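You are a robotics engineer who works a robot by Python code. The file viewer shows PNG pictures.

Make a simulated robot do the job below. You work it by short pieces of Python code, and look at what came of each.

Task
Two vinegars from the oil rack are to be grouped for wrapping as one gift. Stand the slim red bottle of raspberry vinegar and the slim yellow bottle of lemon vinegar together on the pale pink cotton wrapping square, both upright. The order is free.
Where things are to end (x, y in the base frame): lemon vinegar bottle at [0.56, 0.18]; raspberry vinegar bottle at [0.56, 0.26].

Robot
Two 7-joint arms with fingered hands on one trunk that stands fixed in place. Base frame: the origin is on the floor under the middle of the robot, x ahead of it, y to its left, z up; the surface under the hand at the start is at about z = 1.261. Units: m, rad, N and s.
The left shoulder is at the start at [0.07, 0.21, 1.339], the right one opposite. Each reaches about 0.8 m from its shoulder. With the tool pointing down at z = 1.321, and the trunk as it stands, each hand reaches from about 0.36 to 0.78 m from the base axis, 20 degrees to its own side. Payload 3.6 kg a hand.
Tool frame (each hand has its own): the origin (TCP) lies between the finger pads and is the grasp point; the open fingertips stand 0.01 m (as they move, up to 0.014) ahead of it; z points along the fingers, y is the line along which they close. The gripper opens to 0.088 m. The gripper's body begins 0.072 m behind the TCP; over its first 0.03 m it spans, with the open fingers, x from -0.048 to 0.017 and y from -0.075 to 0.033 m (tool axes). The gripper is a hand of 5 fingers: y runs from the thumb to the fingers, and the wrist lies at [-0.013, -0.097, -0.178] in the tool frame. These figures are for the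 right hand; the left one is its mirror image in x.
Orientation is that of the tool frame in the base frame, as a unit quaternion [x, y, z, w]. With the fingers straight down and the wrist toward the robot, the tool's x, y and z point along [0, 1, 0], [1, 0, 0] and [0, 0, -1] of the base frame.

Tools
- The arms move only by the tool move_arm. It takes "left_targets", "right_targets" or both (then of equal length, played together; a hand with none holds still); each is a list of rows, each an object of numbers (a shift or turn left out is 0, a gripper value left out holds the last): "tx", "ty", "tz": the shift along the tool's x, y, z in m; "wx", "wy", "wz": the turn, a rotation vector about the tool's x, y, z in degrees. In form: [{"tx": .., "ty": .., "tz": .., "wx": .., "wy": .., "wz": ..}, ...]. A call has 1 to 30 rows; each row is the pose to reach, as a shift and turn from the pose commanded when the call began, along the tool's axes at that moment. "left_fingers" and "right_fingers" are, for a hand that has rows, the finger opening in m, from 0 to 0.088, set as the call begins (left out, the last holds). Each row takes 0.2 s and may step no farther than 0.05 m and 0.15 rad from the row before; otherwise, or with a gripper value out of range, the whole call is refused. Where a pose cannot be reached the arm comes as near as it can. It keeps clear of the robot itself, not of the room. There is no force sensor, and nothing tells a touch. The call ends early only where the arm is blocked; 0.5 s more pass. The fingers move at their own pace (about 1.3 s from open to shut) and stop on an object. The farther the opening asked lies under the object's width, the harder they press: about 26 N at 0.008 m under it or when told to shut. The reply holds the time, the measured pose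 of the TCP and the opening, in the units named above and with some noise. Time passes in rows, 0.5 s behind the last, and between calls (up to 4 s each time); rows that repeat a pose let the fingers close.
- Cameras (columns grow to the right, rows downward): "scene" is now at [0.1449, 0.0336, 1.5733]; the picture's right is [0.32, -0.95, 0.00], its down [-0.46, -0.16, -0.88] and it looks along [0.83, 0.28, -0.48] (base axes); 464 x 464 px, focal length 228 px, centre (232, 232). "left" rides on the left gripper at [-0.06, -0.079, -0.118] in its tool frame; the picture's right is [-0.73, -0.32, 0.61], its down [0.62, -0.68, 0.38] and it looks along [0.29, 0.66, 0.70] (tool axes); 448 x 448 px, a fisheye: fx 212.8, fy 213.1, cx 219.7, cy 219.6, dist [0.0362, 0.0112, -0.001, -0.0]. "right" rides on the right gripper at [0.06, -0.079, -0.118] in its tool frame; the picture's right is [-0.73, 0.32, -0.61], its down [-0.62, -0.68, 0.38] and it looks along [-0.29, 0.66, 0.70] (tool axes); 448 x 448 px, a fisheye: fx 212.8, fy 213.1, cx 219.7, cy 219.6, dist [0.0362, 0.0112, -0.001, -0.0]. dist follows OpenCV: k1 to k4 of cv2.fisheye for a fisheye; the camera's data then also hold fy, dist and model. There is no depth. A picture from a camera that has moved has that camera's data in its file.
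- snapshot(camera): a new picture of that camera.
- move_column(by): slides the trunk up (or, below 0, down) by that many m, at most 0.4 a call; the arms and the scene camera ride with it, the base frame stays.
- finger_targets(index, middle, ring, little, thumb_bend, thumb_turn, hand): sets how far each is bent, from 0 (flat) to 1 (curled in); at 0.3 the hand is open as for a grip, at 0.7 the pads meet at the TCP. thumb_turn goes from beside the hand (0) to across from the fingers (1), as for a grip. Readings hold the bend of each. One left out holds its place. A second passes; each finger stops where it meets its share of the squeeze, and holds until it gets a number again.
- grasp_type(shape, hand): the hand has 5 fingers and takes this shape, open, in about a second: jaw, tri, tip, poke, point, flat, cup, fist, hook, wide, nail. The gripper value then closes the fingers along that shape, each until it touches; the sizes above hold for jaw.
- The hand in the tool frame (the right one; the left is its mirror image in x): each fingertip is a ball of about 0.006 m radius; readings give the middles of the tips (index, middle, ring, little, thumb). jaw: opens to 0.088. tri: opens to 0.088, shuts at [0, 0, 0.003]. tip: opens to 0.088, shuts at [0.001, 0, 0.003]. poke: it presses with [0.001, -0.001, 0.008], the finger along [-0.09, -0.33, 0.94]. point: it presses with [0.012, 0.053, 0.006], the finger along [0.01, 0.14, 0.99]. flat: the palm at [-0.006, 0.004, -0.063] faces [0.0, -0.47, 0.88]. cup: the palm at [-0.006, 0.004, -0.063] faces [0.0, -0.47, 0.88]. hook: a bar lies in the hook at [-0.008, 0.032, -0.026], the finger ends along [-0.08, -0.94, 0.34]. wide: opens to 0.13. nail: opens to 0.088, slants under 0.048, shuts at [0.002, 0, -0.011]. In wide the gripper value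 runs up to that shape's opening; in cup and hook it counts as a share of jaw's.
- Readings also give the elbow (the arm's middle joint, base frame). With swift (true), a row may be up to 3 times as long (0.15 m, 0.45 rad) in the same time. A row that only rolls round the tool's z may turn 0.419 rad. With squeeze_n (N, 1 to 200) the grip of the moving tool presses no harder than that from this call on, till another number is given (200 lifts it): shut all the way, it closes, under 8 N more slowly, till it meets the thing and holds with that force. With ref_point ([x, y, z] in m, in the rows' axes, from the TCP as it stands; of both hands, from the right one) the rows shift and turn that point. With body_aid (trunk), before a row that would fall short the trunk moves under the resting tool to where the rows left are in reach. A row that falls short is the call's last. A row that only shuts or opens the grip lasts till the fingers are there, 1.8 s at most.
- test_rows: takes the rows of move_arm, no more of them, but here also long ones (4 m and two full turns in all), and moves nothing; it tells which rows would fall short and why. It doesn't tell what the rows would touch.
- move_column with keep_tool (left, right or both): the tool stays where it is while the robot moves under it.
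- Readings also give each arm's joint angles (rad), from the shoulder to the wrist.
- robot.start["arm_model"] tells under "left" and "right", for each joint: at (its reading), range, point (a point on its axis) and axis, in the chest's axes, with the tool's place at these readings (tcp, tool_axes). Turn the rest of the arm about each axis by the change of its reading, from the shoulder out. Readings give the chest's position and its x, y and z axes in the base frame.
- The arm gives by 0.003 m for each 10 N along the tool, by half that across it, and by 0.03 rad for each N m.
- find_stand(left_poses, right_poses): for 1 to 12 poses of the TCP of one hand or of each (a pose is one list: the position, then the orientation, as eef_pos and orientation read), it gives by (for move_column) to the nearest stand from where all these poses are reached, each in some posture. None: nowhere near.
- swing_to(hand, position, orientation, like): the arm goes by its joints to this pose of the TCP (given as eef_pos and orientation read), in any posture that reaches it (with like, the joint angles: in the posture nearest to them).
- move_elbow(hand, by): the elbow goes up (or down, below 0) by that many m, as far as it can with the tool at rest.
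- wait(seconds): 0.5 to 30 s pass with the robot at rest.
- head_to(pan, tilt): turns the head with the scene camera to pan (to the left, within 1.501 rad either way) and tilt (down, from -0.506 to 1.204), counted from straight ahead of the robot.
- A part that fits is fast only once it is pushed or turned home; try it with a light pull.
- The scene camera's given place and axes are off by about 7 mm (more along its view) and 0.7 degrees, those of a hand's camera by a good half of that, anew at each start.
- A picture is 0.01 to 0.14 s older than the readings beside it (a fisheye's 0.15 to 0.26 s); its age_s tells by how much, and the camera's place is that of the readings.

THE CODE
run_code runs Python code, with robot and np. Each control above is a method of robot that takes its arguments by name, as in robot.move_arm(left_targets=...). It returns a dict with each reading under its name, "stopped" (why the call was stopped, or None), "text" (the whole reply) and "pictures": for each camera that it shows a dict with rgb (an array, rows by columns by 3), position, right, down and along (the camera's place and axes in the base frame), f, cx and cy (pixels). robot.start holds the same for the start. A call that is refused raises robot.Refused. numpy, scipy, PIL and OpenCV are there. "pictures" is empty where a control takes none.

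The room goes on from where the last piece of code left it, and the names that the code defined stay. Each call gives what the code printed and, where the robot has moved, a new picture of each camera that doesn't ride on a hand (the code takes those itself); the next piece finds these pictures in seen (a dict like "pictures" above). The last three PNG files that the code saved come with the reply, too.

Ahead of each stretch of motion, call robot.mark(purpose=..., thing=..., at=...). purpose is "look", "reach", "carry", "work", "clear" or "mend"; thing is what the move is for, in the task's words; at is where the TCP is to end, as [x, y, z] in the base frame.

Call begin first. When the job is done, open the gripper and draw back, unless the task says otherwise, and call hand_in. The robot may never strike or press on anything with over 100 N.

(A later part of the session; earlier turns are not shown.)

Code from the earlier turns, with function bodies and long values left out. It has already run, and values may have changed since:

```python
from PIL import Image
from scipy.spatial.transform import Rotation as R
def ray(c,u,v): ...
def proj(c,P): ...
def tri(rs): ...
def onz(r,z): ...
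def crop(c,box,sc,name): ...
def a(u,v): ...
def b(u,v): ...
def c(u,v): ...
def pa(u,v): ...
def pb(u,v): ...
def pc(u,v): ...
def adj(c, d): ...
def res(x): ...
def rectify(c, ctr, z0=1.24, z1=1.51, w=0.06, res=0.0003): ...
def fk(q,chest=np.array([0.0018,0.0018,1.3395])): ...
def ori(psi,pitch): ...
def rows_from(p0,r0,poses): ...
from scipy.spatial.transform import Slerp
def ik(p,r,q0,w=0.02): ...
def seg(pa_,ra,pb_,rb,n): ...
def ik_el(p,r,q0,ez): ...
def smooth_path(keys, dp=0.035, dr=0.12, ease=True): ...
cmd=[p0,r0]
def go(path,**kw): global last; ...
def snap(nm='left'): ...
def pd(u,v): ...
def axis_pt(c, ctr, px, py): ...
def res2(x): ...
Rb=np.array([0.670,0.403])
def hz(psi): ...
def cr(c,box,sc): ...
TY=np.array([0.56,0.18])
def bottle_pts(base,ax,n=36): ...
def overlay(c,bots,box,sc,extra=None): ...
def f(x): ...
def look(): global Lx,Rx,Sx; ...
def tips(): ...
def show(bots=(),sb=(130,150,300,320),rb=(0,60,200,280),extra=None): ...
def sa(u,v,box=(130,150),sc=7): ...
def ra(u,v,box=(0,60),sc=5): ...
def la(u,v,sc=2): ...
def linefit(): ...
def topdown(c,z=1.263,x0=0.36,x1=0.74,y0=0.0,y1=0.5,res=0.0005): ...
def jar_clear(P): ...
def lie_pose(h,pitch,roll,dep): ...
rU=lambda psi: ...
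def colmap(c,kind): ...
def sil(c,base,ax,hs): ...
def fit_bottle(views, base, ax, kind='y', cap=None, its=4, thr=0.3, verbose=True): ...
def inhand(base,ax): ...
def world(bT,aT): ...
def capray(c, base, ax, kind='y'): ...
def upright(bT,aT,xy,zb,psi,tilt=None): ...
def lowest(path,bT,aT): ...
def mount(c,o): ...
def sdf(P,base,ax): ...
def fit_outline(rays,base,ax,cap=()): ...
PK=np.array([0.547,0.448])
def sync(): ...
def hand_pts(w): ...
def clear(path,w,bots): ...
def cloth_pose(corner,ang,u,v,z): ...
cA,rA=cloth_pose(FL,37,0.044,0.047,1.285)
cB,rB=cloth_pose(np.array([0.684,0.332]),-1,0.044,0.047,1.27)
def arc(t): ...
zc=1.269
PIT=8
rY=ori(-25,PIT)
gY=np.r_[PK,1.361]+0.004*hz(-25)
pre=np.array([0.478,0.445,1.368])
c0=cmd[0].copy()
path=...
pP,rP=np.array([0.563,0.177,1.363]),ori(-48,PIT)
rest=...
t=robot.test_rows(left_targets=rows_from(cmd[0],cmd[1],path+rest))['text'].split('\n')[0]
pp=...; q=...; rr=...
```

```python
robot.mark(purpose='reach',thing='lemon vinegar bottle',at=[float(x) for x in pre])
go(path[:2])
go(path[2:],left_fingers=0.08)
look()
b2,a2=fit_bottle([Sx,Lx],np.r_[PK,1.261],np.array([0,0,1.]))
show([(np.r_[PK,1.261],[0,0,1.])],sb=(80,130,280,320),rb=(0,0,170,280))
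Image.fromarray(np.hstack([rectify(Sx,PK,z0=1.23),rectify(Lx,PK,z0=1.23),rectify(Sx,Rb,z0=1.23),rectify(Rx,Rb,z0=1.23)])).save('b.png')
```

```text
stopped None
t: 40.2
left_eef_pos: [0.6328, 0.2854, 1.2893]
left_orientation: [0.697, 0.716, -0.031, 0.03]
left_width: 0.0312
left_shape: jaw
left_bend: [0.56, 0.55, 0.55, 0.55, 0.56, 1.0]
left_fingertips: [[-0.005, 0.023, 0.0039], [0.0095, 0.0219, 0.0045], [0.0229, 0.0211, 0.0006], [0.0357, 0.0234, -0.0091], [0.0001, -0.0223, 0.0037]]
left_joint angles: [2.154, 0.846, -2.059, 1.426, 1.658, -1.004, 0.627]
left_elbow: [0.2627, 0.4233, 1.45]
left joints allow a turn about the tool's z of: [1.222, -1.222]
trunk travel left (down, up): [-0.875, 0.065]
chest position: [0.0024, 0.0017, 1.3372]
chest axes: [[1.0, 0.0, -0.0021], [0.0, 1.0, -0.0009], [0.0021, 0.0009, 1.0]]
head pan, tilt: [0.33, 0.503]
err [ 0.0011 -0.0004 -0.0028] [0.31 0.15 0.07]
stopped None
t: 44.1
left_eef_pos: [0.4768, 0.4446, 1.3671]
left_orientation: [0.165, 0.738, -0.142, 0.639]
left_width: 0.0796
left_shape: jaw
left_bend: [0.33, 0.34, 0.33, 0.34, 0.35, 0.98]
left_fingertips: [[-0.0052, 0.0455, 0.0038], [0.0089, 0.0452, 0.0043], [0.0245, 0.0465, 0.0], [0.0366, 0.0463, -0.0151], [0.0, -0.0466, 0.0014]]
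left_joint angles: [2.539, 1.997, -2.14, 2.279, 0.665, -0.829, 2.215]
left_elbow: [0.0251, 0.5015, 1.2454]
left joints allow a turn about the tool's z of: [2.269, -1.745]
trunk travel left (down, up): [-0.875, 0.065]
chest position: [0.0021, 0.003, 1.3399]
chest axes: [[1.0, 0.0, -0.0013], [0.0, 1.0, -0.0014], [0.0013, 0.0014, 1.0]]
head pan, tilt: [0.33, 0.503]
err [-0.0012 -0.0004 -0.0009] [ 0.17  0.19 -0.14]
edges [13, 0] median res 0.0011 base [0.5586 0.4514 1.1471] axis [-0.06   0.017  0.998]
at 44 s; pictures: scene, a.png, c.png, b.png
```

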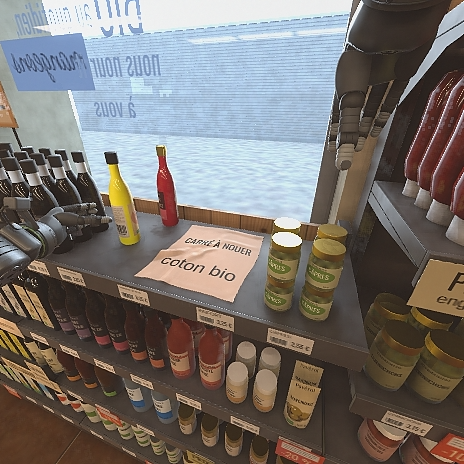

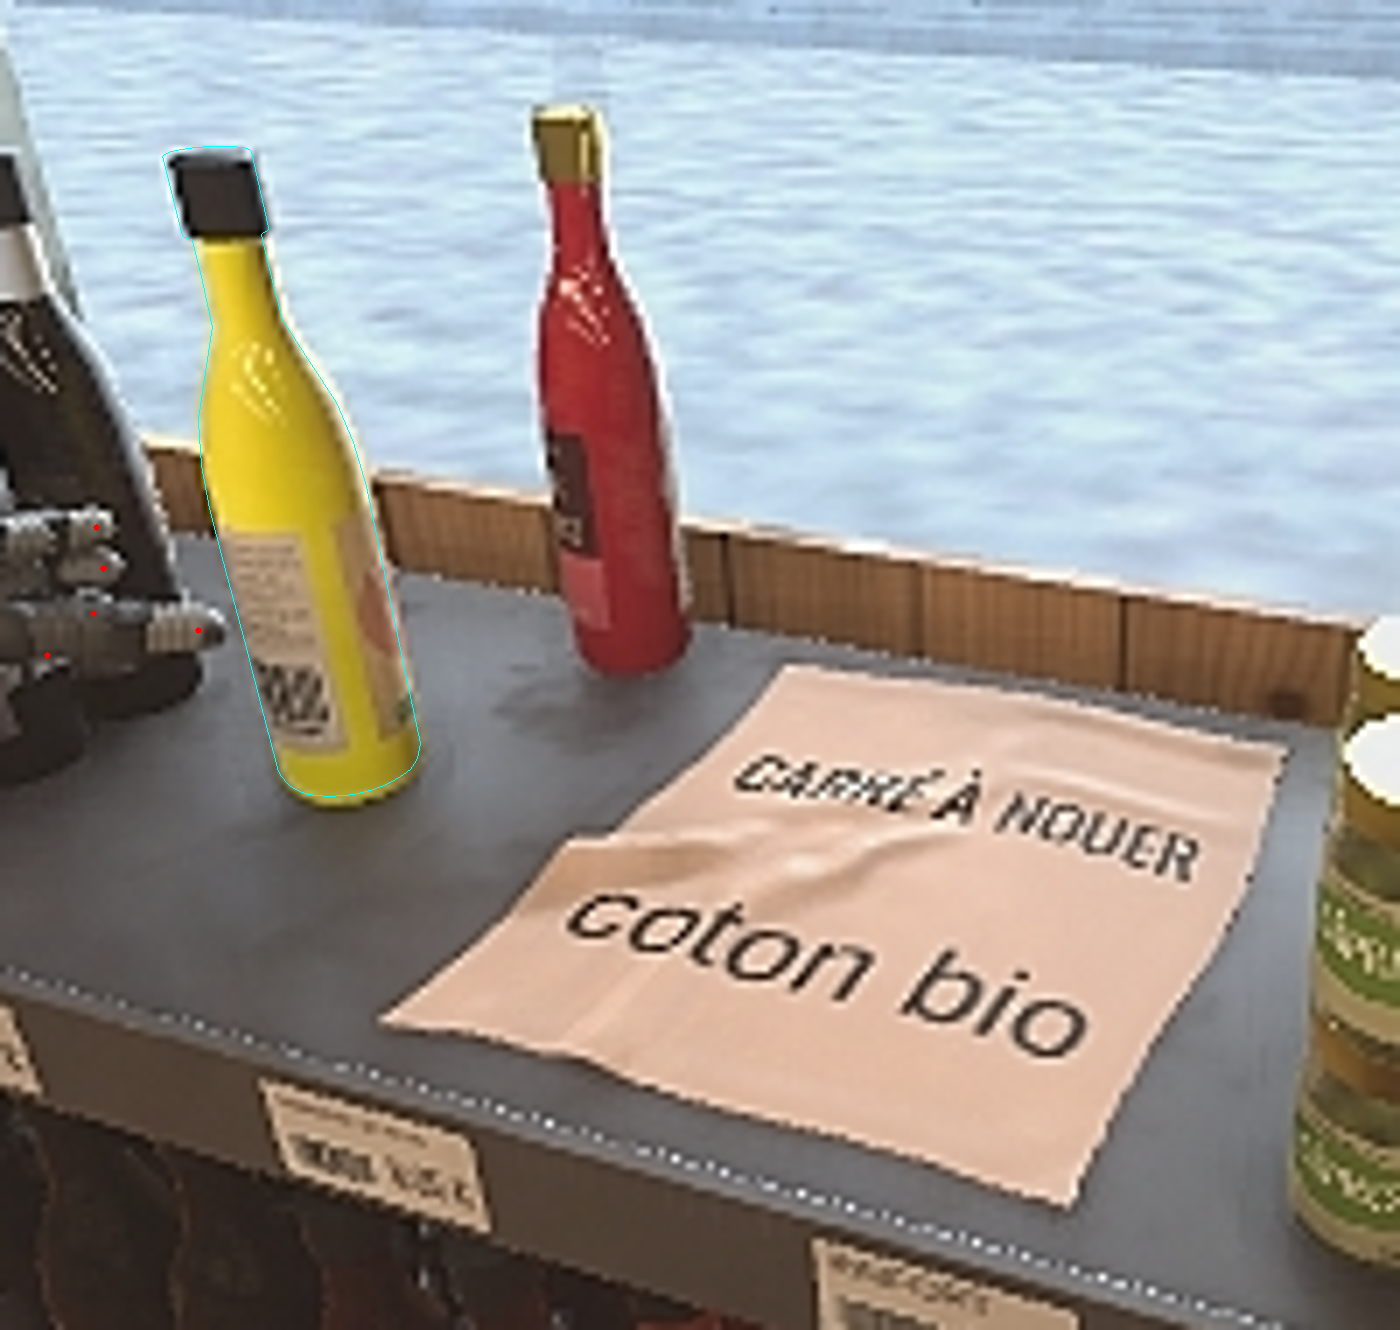

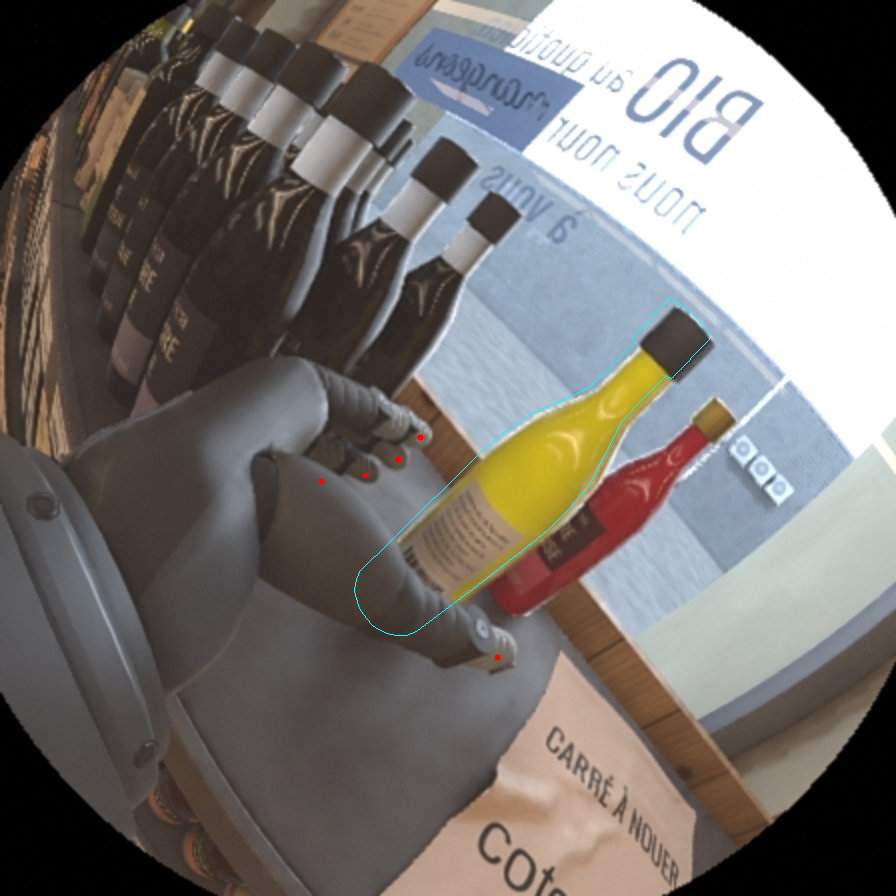

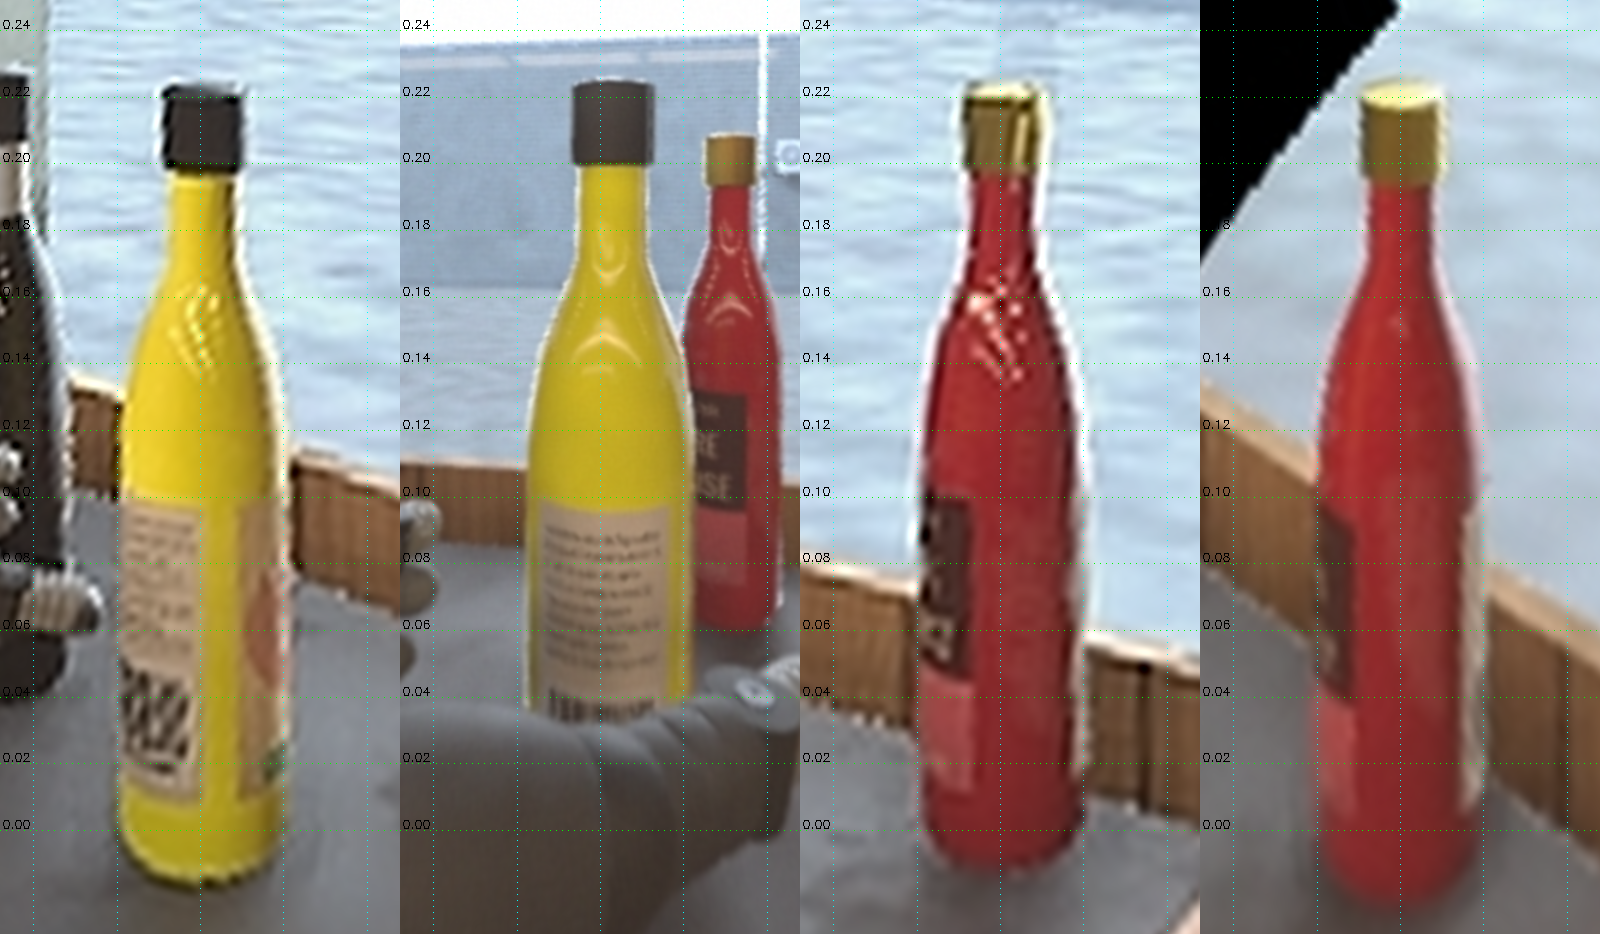

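```python
PK=np.array([0.547,0.4458])
gY=np.r_[PK,1.361]+0.0035*hz(-25)
path=smooth_path([(cmd[0],cmd[1]),(gY-0.028*hz(-25)+[0,-0.002,0.003],rY),(gY,rY)],dp=0.024)
print(clear(path,0.08,{'Y':PK}))
robot.mark(purpose='reach',thing='lemon vinegar bottle',at=[float(x) for x in gY])
go(path)
go([(gY,rY)]*3,left_fingers=0.0)
look();show([(np.r_[PK,1.261],[0,0,1.])],sb=(40,110,210,280),rb=(0,0,150,200))
```

```text
{'Y': (0.01, 4), 'dark': (0.02, 1), 'jars': (0.315, 4), 'shelf': (0.059, 4), 'rail': (0.152, 4)}
stopped None
t: 45.7
left_eef_pos: [0.5485, 0.446, 1.3593]
left_orientation: [0.165, 0.737, -0.143, 0.64]
left_width: 0.0796
left_shape: jaw
left_bend: [0.33, 0.34, 0.33, 0.34, 0.35, 0.98]
left_fingertips: [[-0.0052, 0.0455, 0.0038], [0.0089, 0.0452, 0.0043], [0.0245, 0.0465, 0.0], [0.0366, 0.0463, -0.0151], [0.0, -0.0466, 0.0014]]
left_joint angles: [2.386, 1.703, -2.206, 2.079, 0.433, -0.689, 2.592]
left_elbow: [0.0737, 0.5128, 1.3156]
left joints allow a turn about the tool's z of: [0.698, -2.443]
trunk travel left (down, up): [-0.875, 0.065]
chest position: [0.0025, 0.0006, 1.3385]
chest axes: [[1.0, 0.0, -0.0015], [0.0, 1.0, -0.0016], [0.0015, 0.0016, 1.0]]
head pan, tilt: [0.33, 0.503]
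err [-0.0017  0.0017 -0.0017] [ 0.05  0.05 -0.22]
stopped None
t: 48.1
left_eef_pos: [0.5489, 0.4459, 1.3593]
left_orientation: [0.166, 0.736, -0.141, 0.64]
left_width: 0.0365
left_shape: jaw
left_bend: [0.54, 0.53, 0.53, 0.57, 0.55, 1.0]
left_fingertips: [[-0.0045, 0.0231, 0.0034], [0.011, 0.0254, 0.0033], [0.0224, 0.0247, -0.0002], [0.0365, 0.0228, -0.01], [-0.0001, -0.0296, 0.0031]]
left_joint angles: [2.386, 1.703, -2.208, 2.079, 0.431, -0.689, 2.59]
left_elbow: [0.0737, 0.5128, 1.3156]
left joints allow a turn about the tool's z of: [0.698, -2.443]
trunk travel left (down, up): [-0.875, 0.065]
chest position: [0.0026, 0.0006, 1.3385]
chest axes: [[1.0, 0.0, -0.0016], [0.0, 1.0, -0.0016], [0.0016, 0.0016, 1.0]]
head pan, tilt: [0.33, 0.503]
err [-0.0013  0.0016 -0.0017] [ 0.28 -0.08 -0.17]
at 48 s; pictures: scene, a.png, b.png, c.png
```

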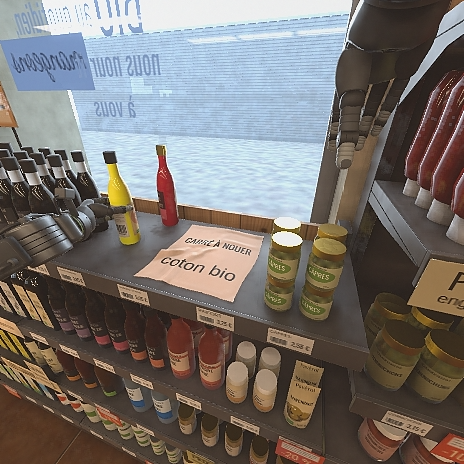

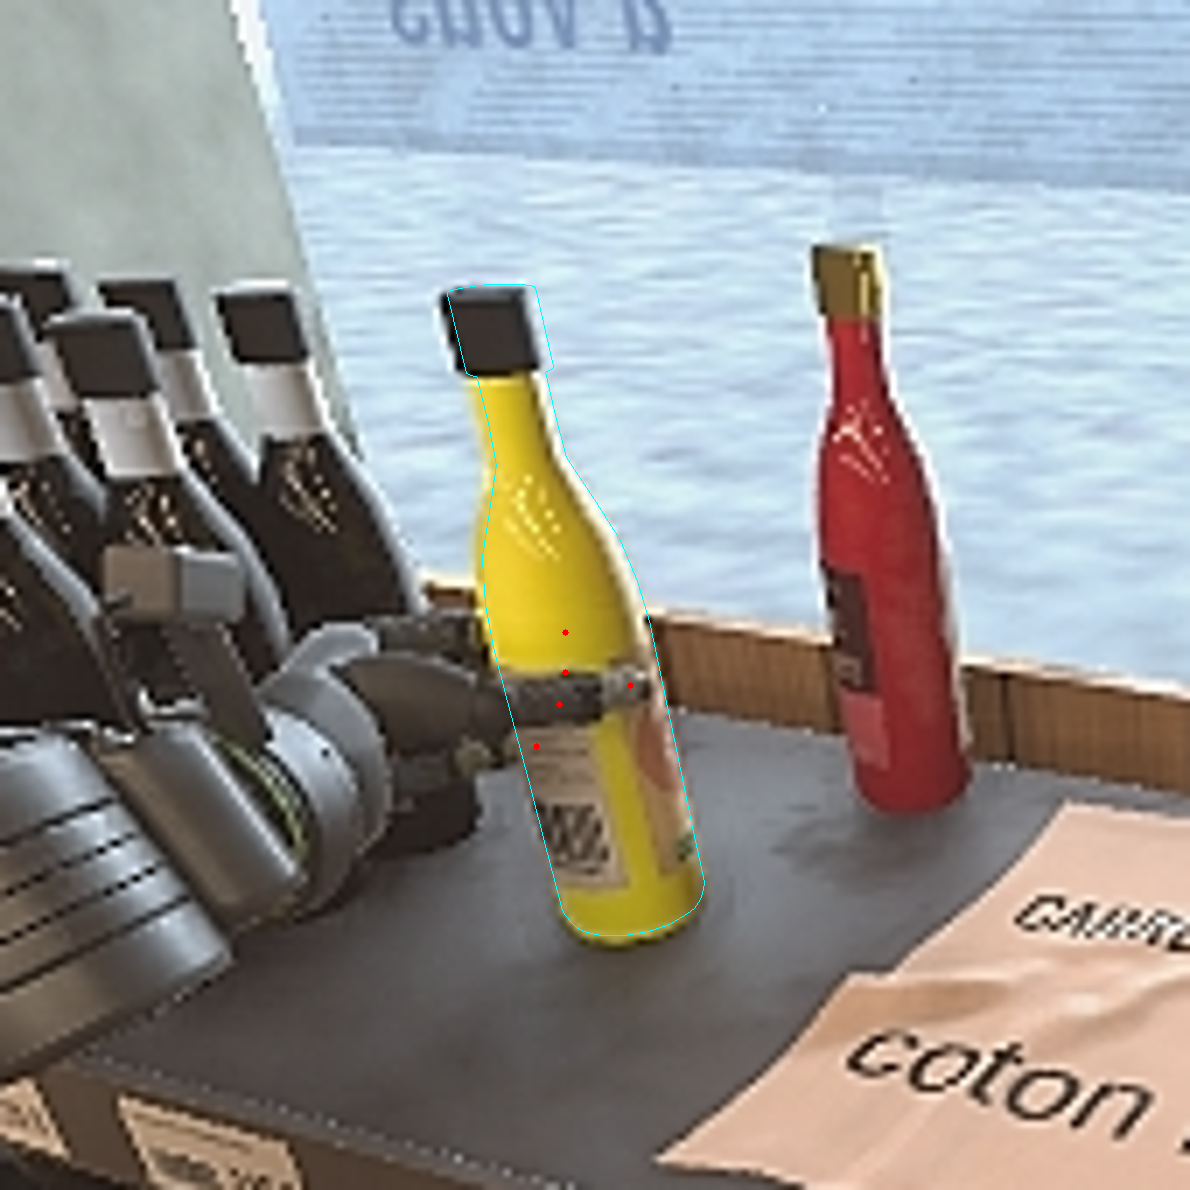

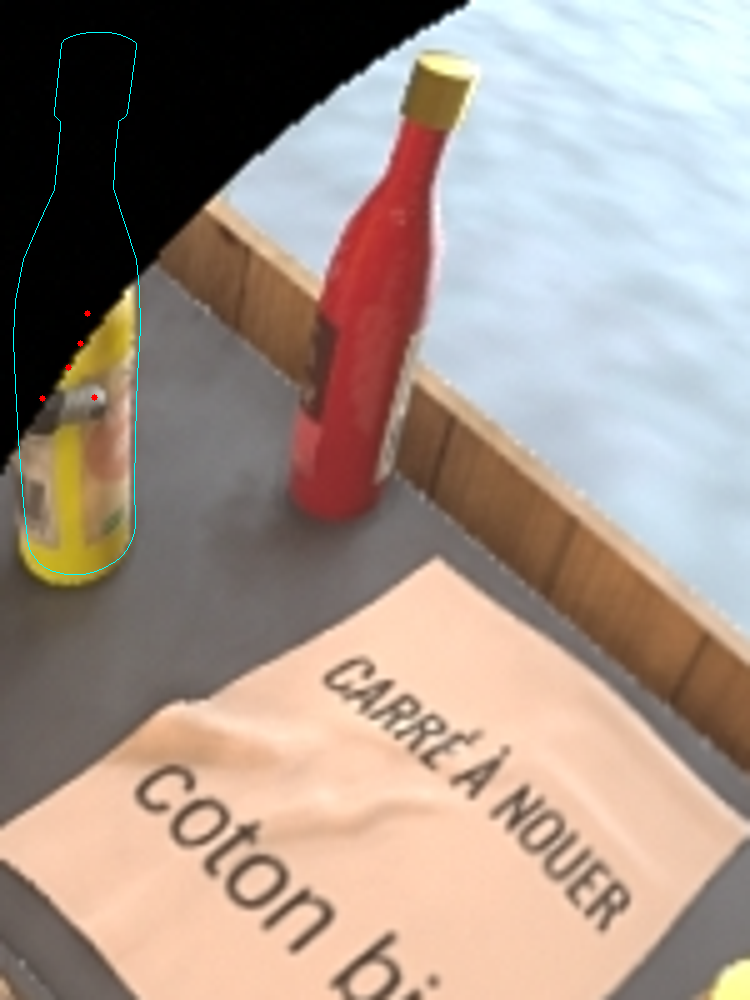

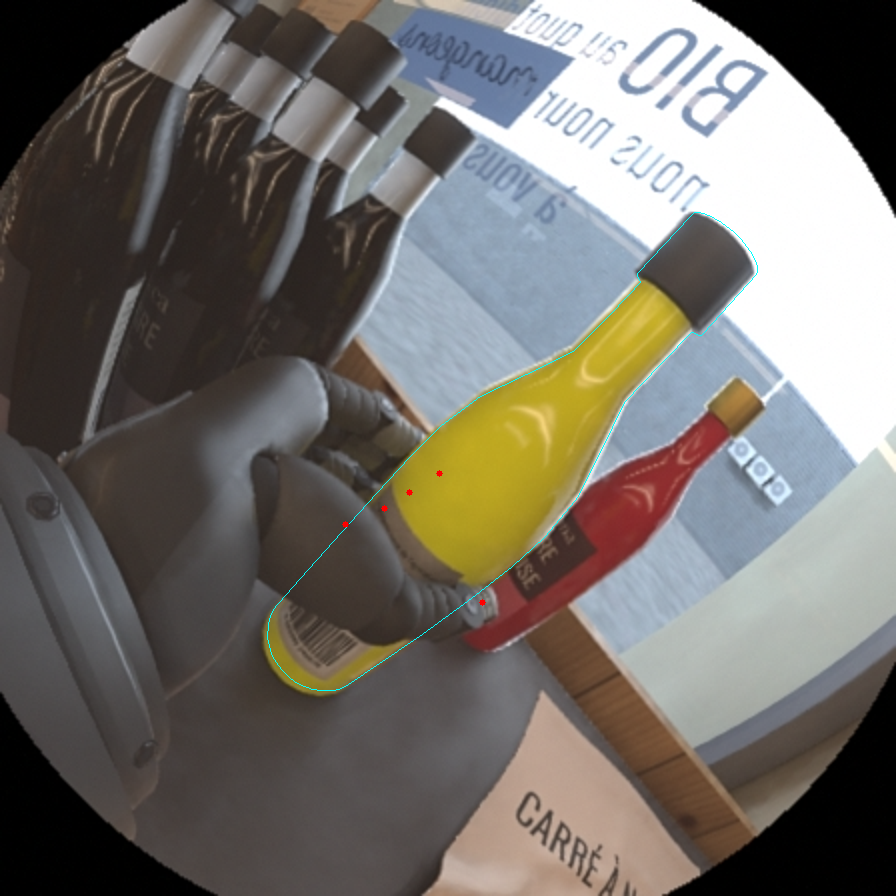

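```python
pm=np.array(last['left_eef_pos']);rm=R.from_quat(last['left_orientation'])
bT,aT=rm.inv().apply(np.r_[PK+[-0.002,0],1.2605]-pm),rm.inv().apply([0,0,1.])
robot.mark(purpose='carry',thing='lemon vinegar bottle',at=[0.563,0.177,1.362])
go([(gY+[0,0,d],rY) for d in (0.005,0.016,0.028,0.035)])
look();show([world(bT,aT)],sb=(40,110,210,280),rb=(0,0,150,200))
```

```text
stopped None
t: 49.6
left_eef_pos: [0.5503, 0.4459, 1.3941]
left_orientation: [0.164, 0.737, -0.141, 0.64]
left_width: 0.0346
left_shape: jaw
left_bend: [0.54, 0.53, 0.53, 0.57, 0.55, 1.0]
left_fingertips: [[-0.0063, 0.0227, 0.0031], [0.0085, 0.0251, 0.0026], [0.0224, 0.0247, -0.0002], [0.034, 0.022, -0.0097], [0.0001, -0.0289, 0.0028]]
left_joint angles: [2.402, 1.665, -2.119, 2.058, 0.574, -0.74, 2.491]
left_elbow: [0.0776, 0.517, 1.3253]
left joints allow a turn about the tool's z of: [0.873, -2.443]
trunk travel left (down, up): [-0.875, 0.065]
chest position: [0.0031, 0.0039, 1.3388]
chest axes: [[1.0, 0.0, -0.0022], [0.0, 1.0, -0.002], [0.0022, 0.002, 1.0]]
head pan, tilt: [0.33, 0.503]
err [ 0.0001  0.0016 -0.0019] [0.14 0.03 0.01]
at 50 s; pictures: scene, a.png, b.png, c.png
```

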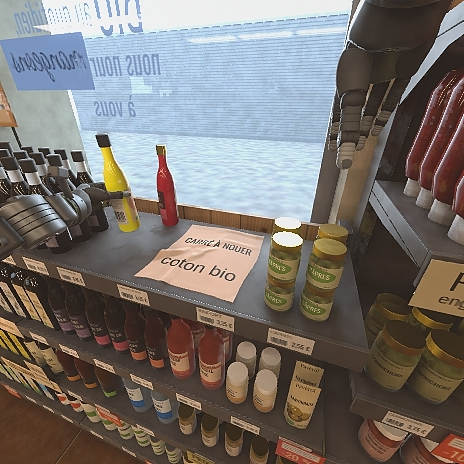

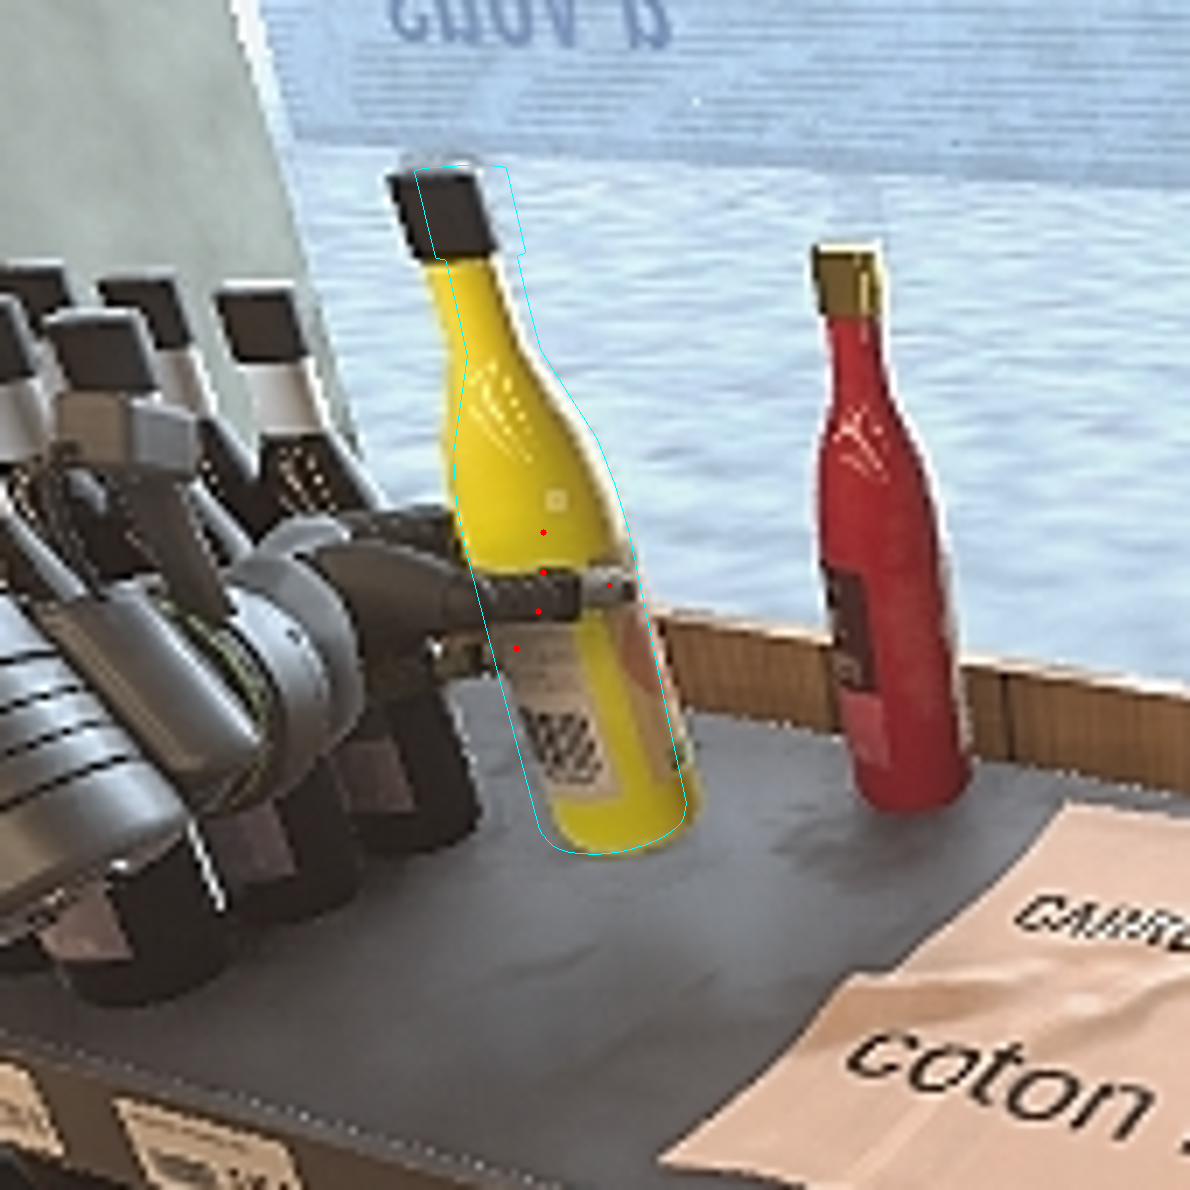

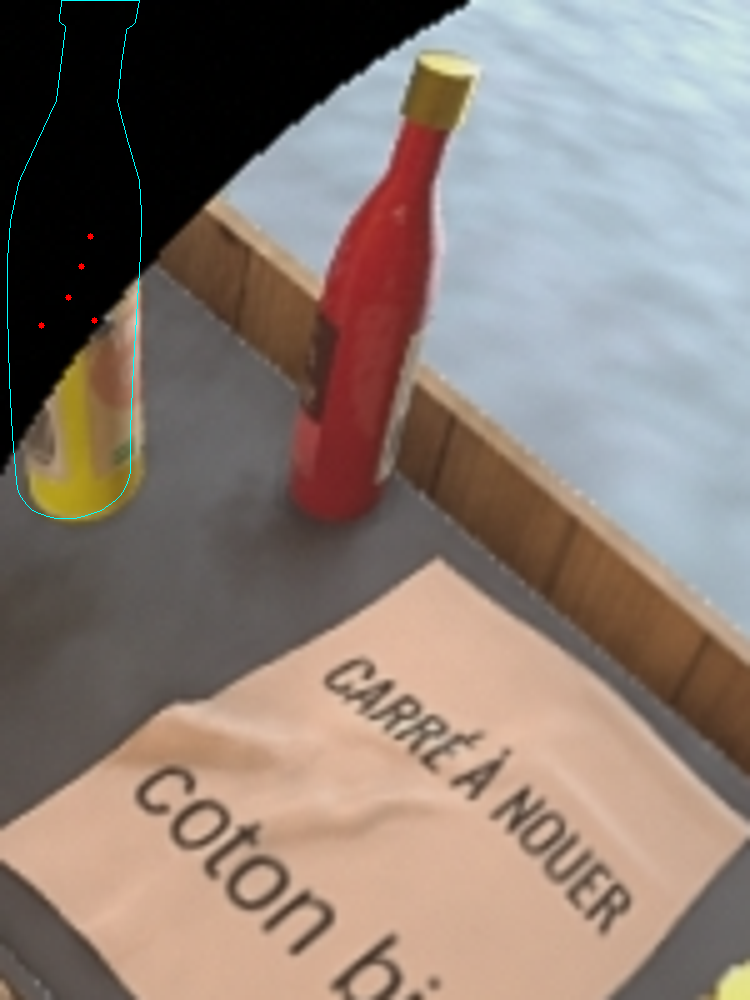

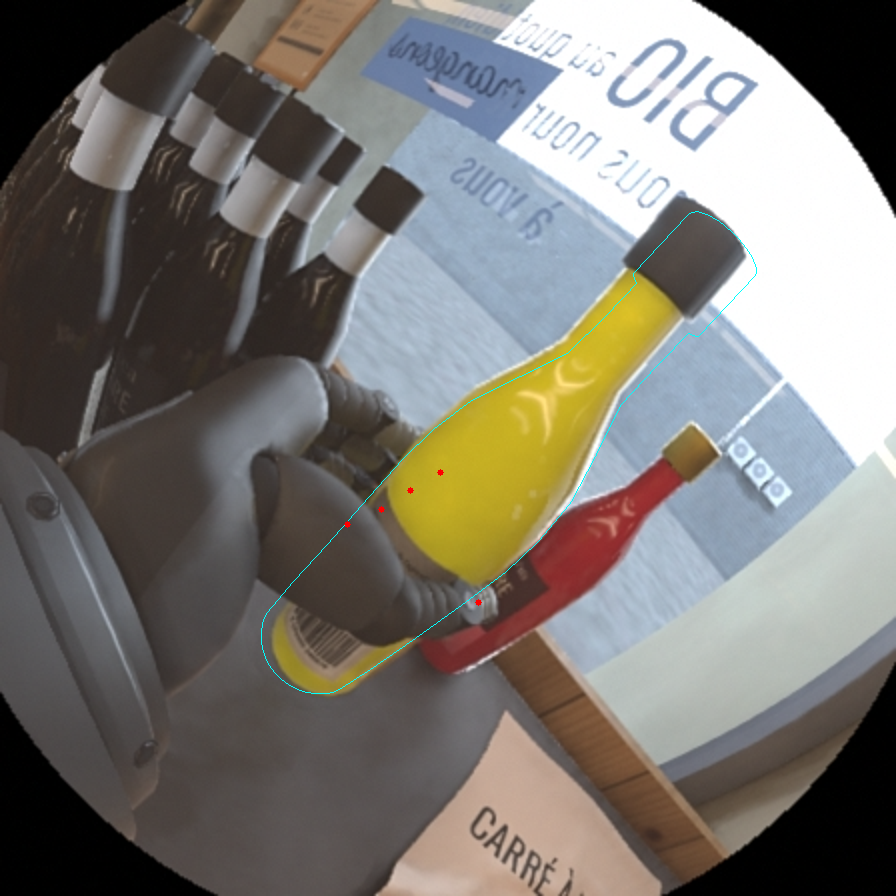

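```python
sb=(40,110)
capr=[sa(442,214,sb),la(684,256)]
rays=[sa(553,815,sb),sa(703,795,sb),sa(620,857,sb),sa(443,450,sb),sa(612,510,sb),la(272,640),la(295,683),la(330,694),la(440,418),la(570,497)]
b2,a2=fit_outline(rays,*world(bT,aT),capr);bT,aT=inhand(b2,a2)
pP,rP=upright(bT,aT,TY,1.263+0.02,-48);pP=pP+sync()*0.5
sl=Slerp([0,1],R.concatenate([cmd[1],rP]))
path=smooth_path([(cmd[0],cmd[1]),(np.array([0.553,0.36,1.405]),sl(0.35)),(pP+[0,0.04,0.014],sl(0.9)),(pP,rP)],dp=0.03,dr=0.1)
print(len(path),lowest(path,bT,aT).round(3),clear(path,0.05,{'R':Rb}))
t=robot.test_rows(left_targets=rows_from(cmd[0],cmd[1],path+[(pP-[0,0,0.025],rP)]))['text'].split('\n')[0];print(t)
if 'every' in t:
    go(path);look();show([world(bT,aT)],sb=(130,130,300,300),rb=(0,30,200,250))
```

```text
res mm [-0.2  0.8  2.4  0.1 -1.7  0.2 -0.1 -0.6 -0.   0.3  0.3 -0.4 -0.3 -0.
 -0.1  0.1] 
base [0.5511 0.442  1.2957] axis [-0.056  0.038  0.998]
in tool: axis [-0.978  0.013 -0.206] passes [ 0.     -0.0021 -0.0043] at h 0.0992
  tip h 0.104 r 0.0262  tip h 0.090 r 0.0278  tip h 0.077 r 0.0271  tip h 0.067 r 0.0275  tip h 0.097 r 0.0276
11 [1.299 1.303 1.305 1.306 1.305 1.304 1.302 1.3   1.296 1.288 1.284] {'R': (0.069, 2), 'dark': (0.051, 0), 'jars': (0.072, 10), 'shelf': (0.082, 10), 'rail': (0.142, 10)}
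every row is in reach
stopped None
t: 52.3
left_eef_pos: [0.5643, 0.1782, 1.3851]
left_orientation: [0.319, 0.708, -0.253, 0.576]
left_width: 0.0343
left_shape: jaw
left_bend: [0.54, 0.53, 0.53, 0.58, 0.55, 1.0]
left_fingertips: [[-0.0063, 0.0227, 0.0031], [0.0085, 0.0251, 0.0026], [0.0246, 0.025, 0.0002], [0.034, 0.0215, -0.0102], [0.0001, -0.0289, 0.0028]]
left_joint angles: [2.079, 1.168, -1.894, 2.255, 0.44, -0.883, 2.885]
left_elbow: [0.2029, 0.4816, 1.403]
left joints allow a turn about the tool's z of: [1.047, -2.269]
trunk travel left (down, up): [-0.875, 0.065]
chest position: [0.0037, 0.0019, 1.3406]
chest axes: [[1.0, 0.0, -0.0028], [0.0, 1.0, -0.0013], [0.0028, 0.0013, 1.0]]
head pan, tilt: [0.33, 0.503]
err [-0.      0.0007  0.0028] [-0.09  0.22  0.08]
at 52 s; pictures: scene, a.png, b.png, c.png
```

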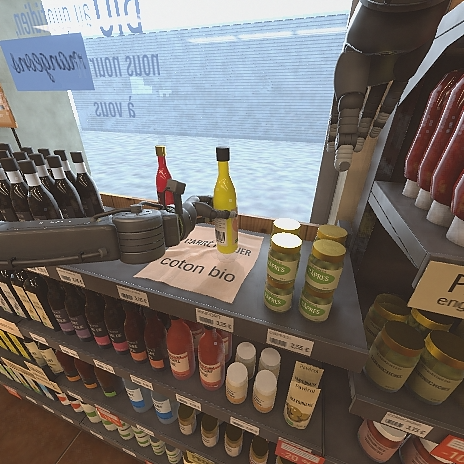

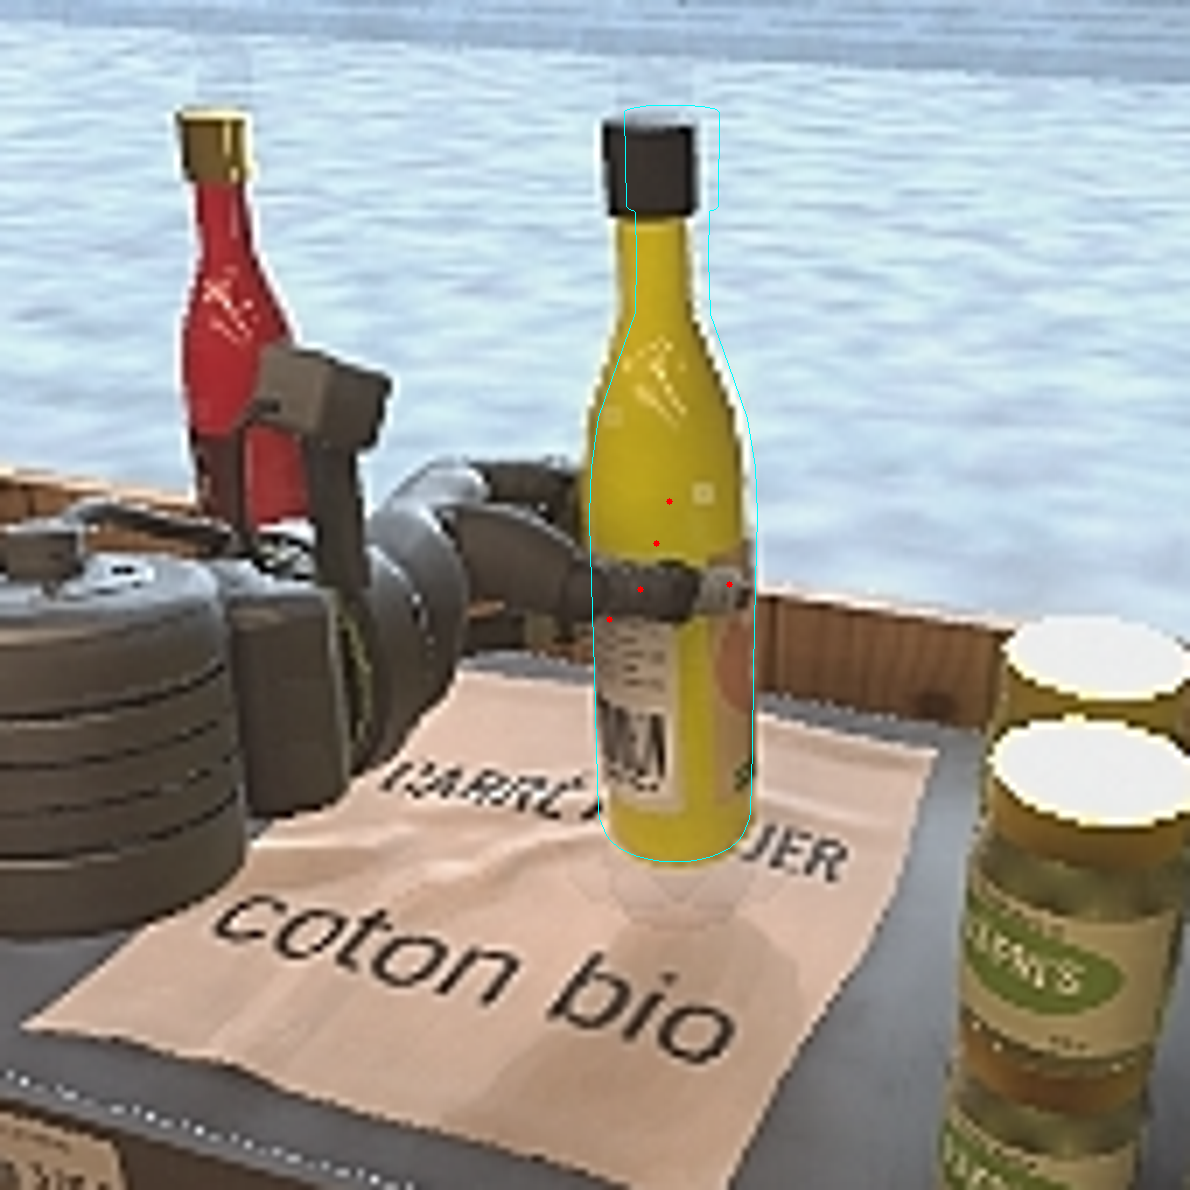

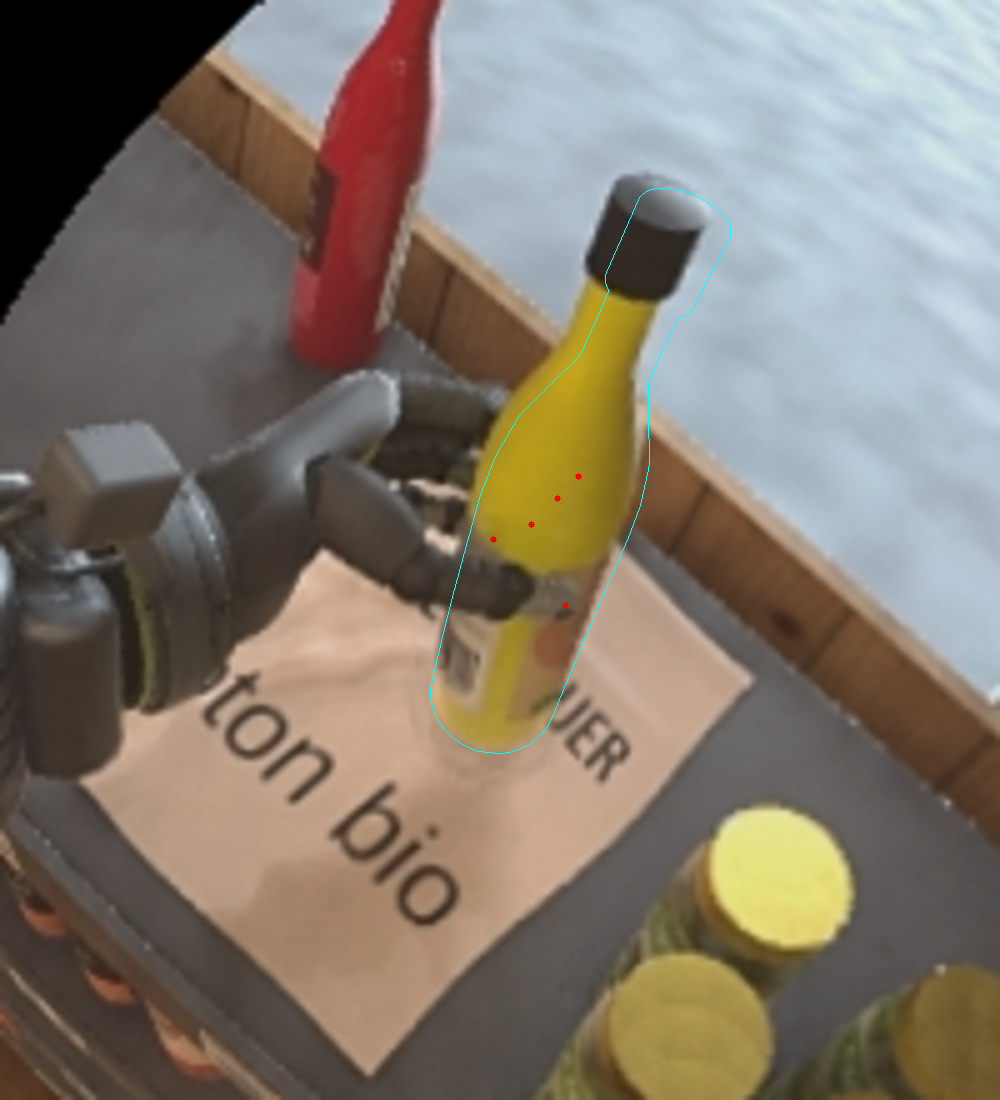

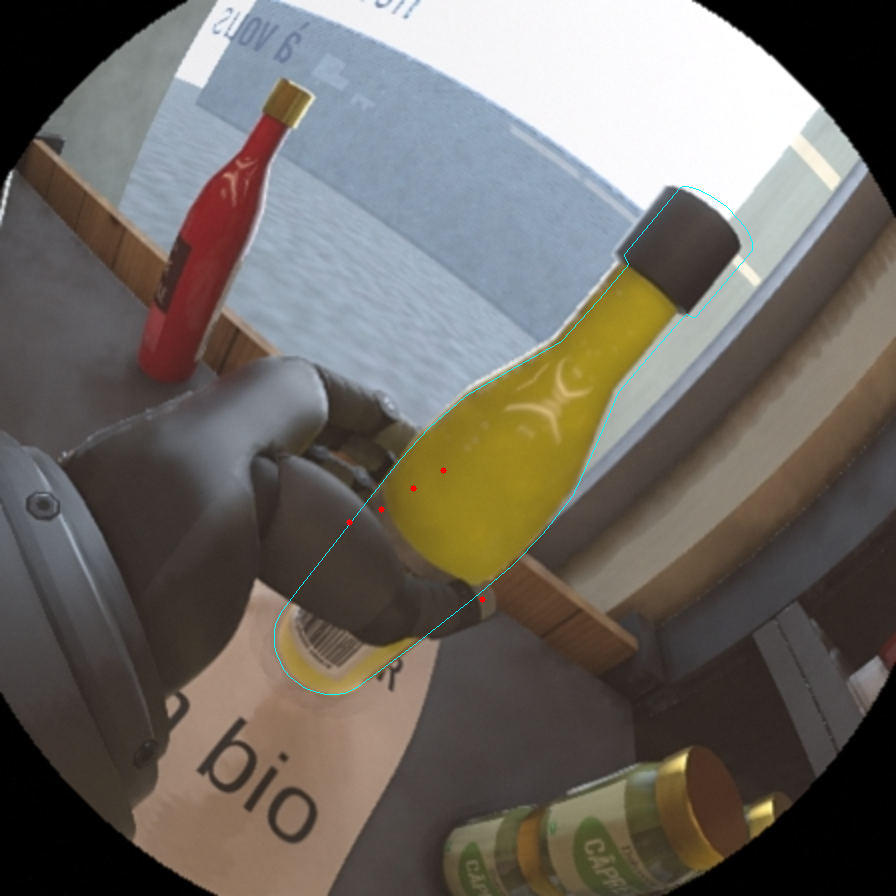

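```python
sb=(130,130)
capr=[sa(649,166,sb),la(678,247)]
rays=[sa(603,815,sb),sa(755,815,sb),sa(680,866,sb),sa(582,480,sb),sa(745,480,sb),la(279,640),la(298,680),la(335,693),la(432,418),la(565,497)]
b2,a2=fit_outline(rays,*world(bT,aT),capr);bT,aT=inhand(b2,a2)
pP,rP=upright(bT,aT,TY,1.2605,-48);pP=pP+sync()*[0.7,0.7,0.5];print(pP)
sl=Slerp([0,1],R.concatenate([cmd[1],rP]))
path=[(cmd[0]+(pP-cmd[0])*t,sl(u)) for t,u in ((0.25,0.45),(0.55,0.9),(0.8,1),(0.95,1),(1,1))]
robot.mark(purpose='carry',thing='lemon vinegar bottle',at=[float(x) for x in pP])
go(path);look();show([(np.r_[TY,1.262],[0,0,1.])],sb=(130,130,300,300),rb=(0,30,200,250))
```

```text
res mm [ 0.3 -0.1  0.7  0.1 -0.5 -0.8 -0.1 -0.1 -0.   0.2  0.4 -0.9  0.4  0.2
  0.8 -0.4] 
base [0.5621 0.1786 1.2852] axis [-0.035  0.027  0.999]
in tool: axis [-0.968  0.001 -0.25 ] passes [ 0.     -0.0021 -0.0063] at h 0.1013
  tip h 0.105 r 0.0270  tip h 0.091 r 0.0280  tip h 0.076 r 0.0272  tip h 0.069 r 0.0267  tip h 0.099 r 0.0282
[0.56566879 0.17643768 1.35884915]
stopped None
t: 53.6
left_eef_pos: [0.5654, 0.1764, 1.3604]
left_orientation: [0.323, 0.72, -0.25, 0.561]
left_width: 0.0343
left_shape: jaw
left_bend: [0.54, 0.53, 0.53, 0.58, 0.55, 1.0]
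left_fingertips: [[-0.0063, 0.0227, 0.0031], [0.0085, 0.0251, 0.0026], [0.0236, 0.0249, -0.0002], [0.034, 0.0215, -0.0102], [-0.001, -0.029, 0.0016]]
left_joint angles: [2.004, 1.162, -1.862, 2.251, 0.433, -0.895, 2.855]
left_elbow: [0.2073, 0.4803, 1.3921]
left joints allow a turn about the tool's z of: [1.047, -2.269]
trunk travel left (down, up): [-0.875, 0.065]
chest position: [0.0027, 0.0011, 1.3389]
chest axes: [[1.0, 0.0, -0.0022], [0.0, 1.0, -0.0011], [0.0022, 0.0011, 1.0]]
head pan, tilt: [0.33, 0.503]
err [-0.0003 -0.      0.0016] [-0.13 -0.22 -0.2 ]
at 54 s; pictures: scene, a.png, b.png, c.png
```

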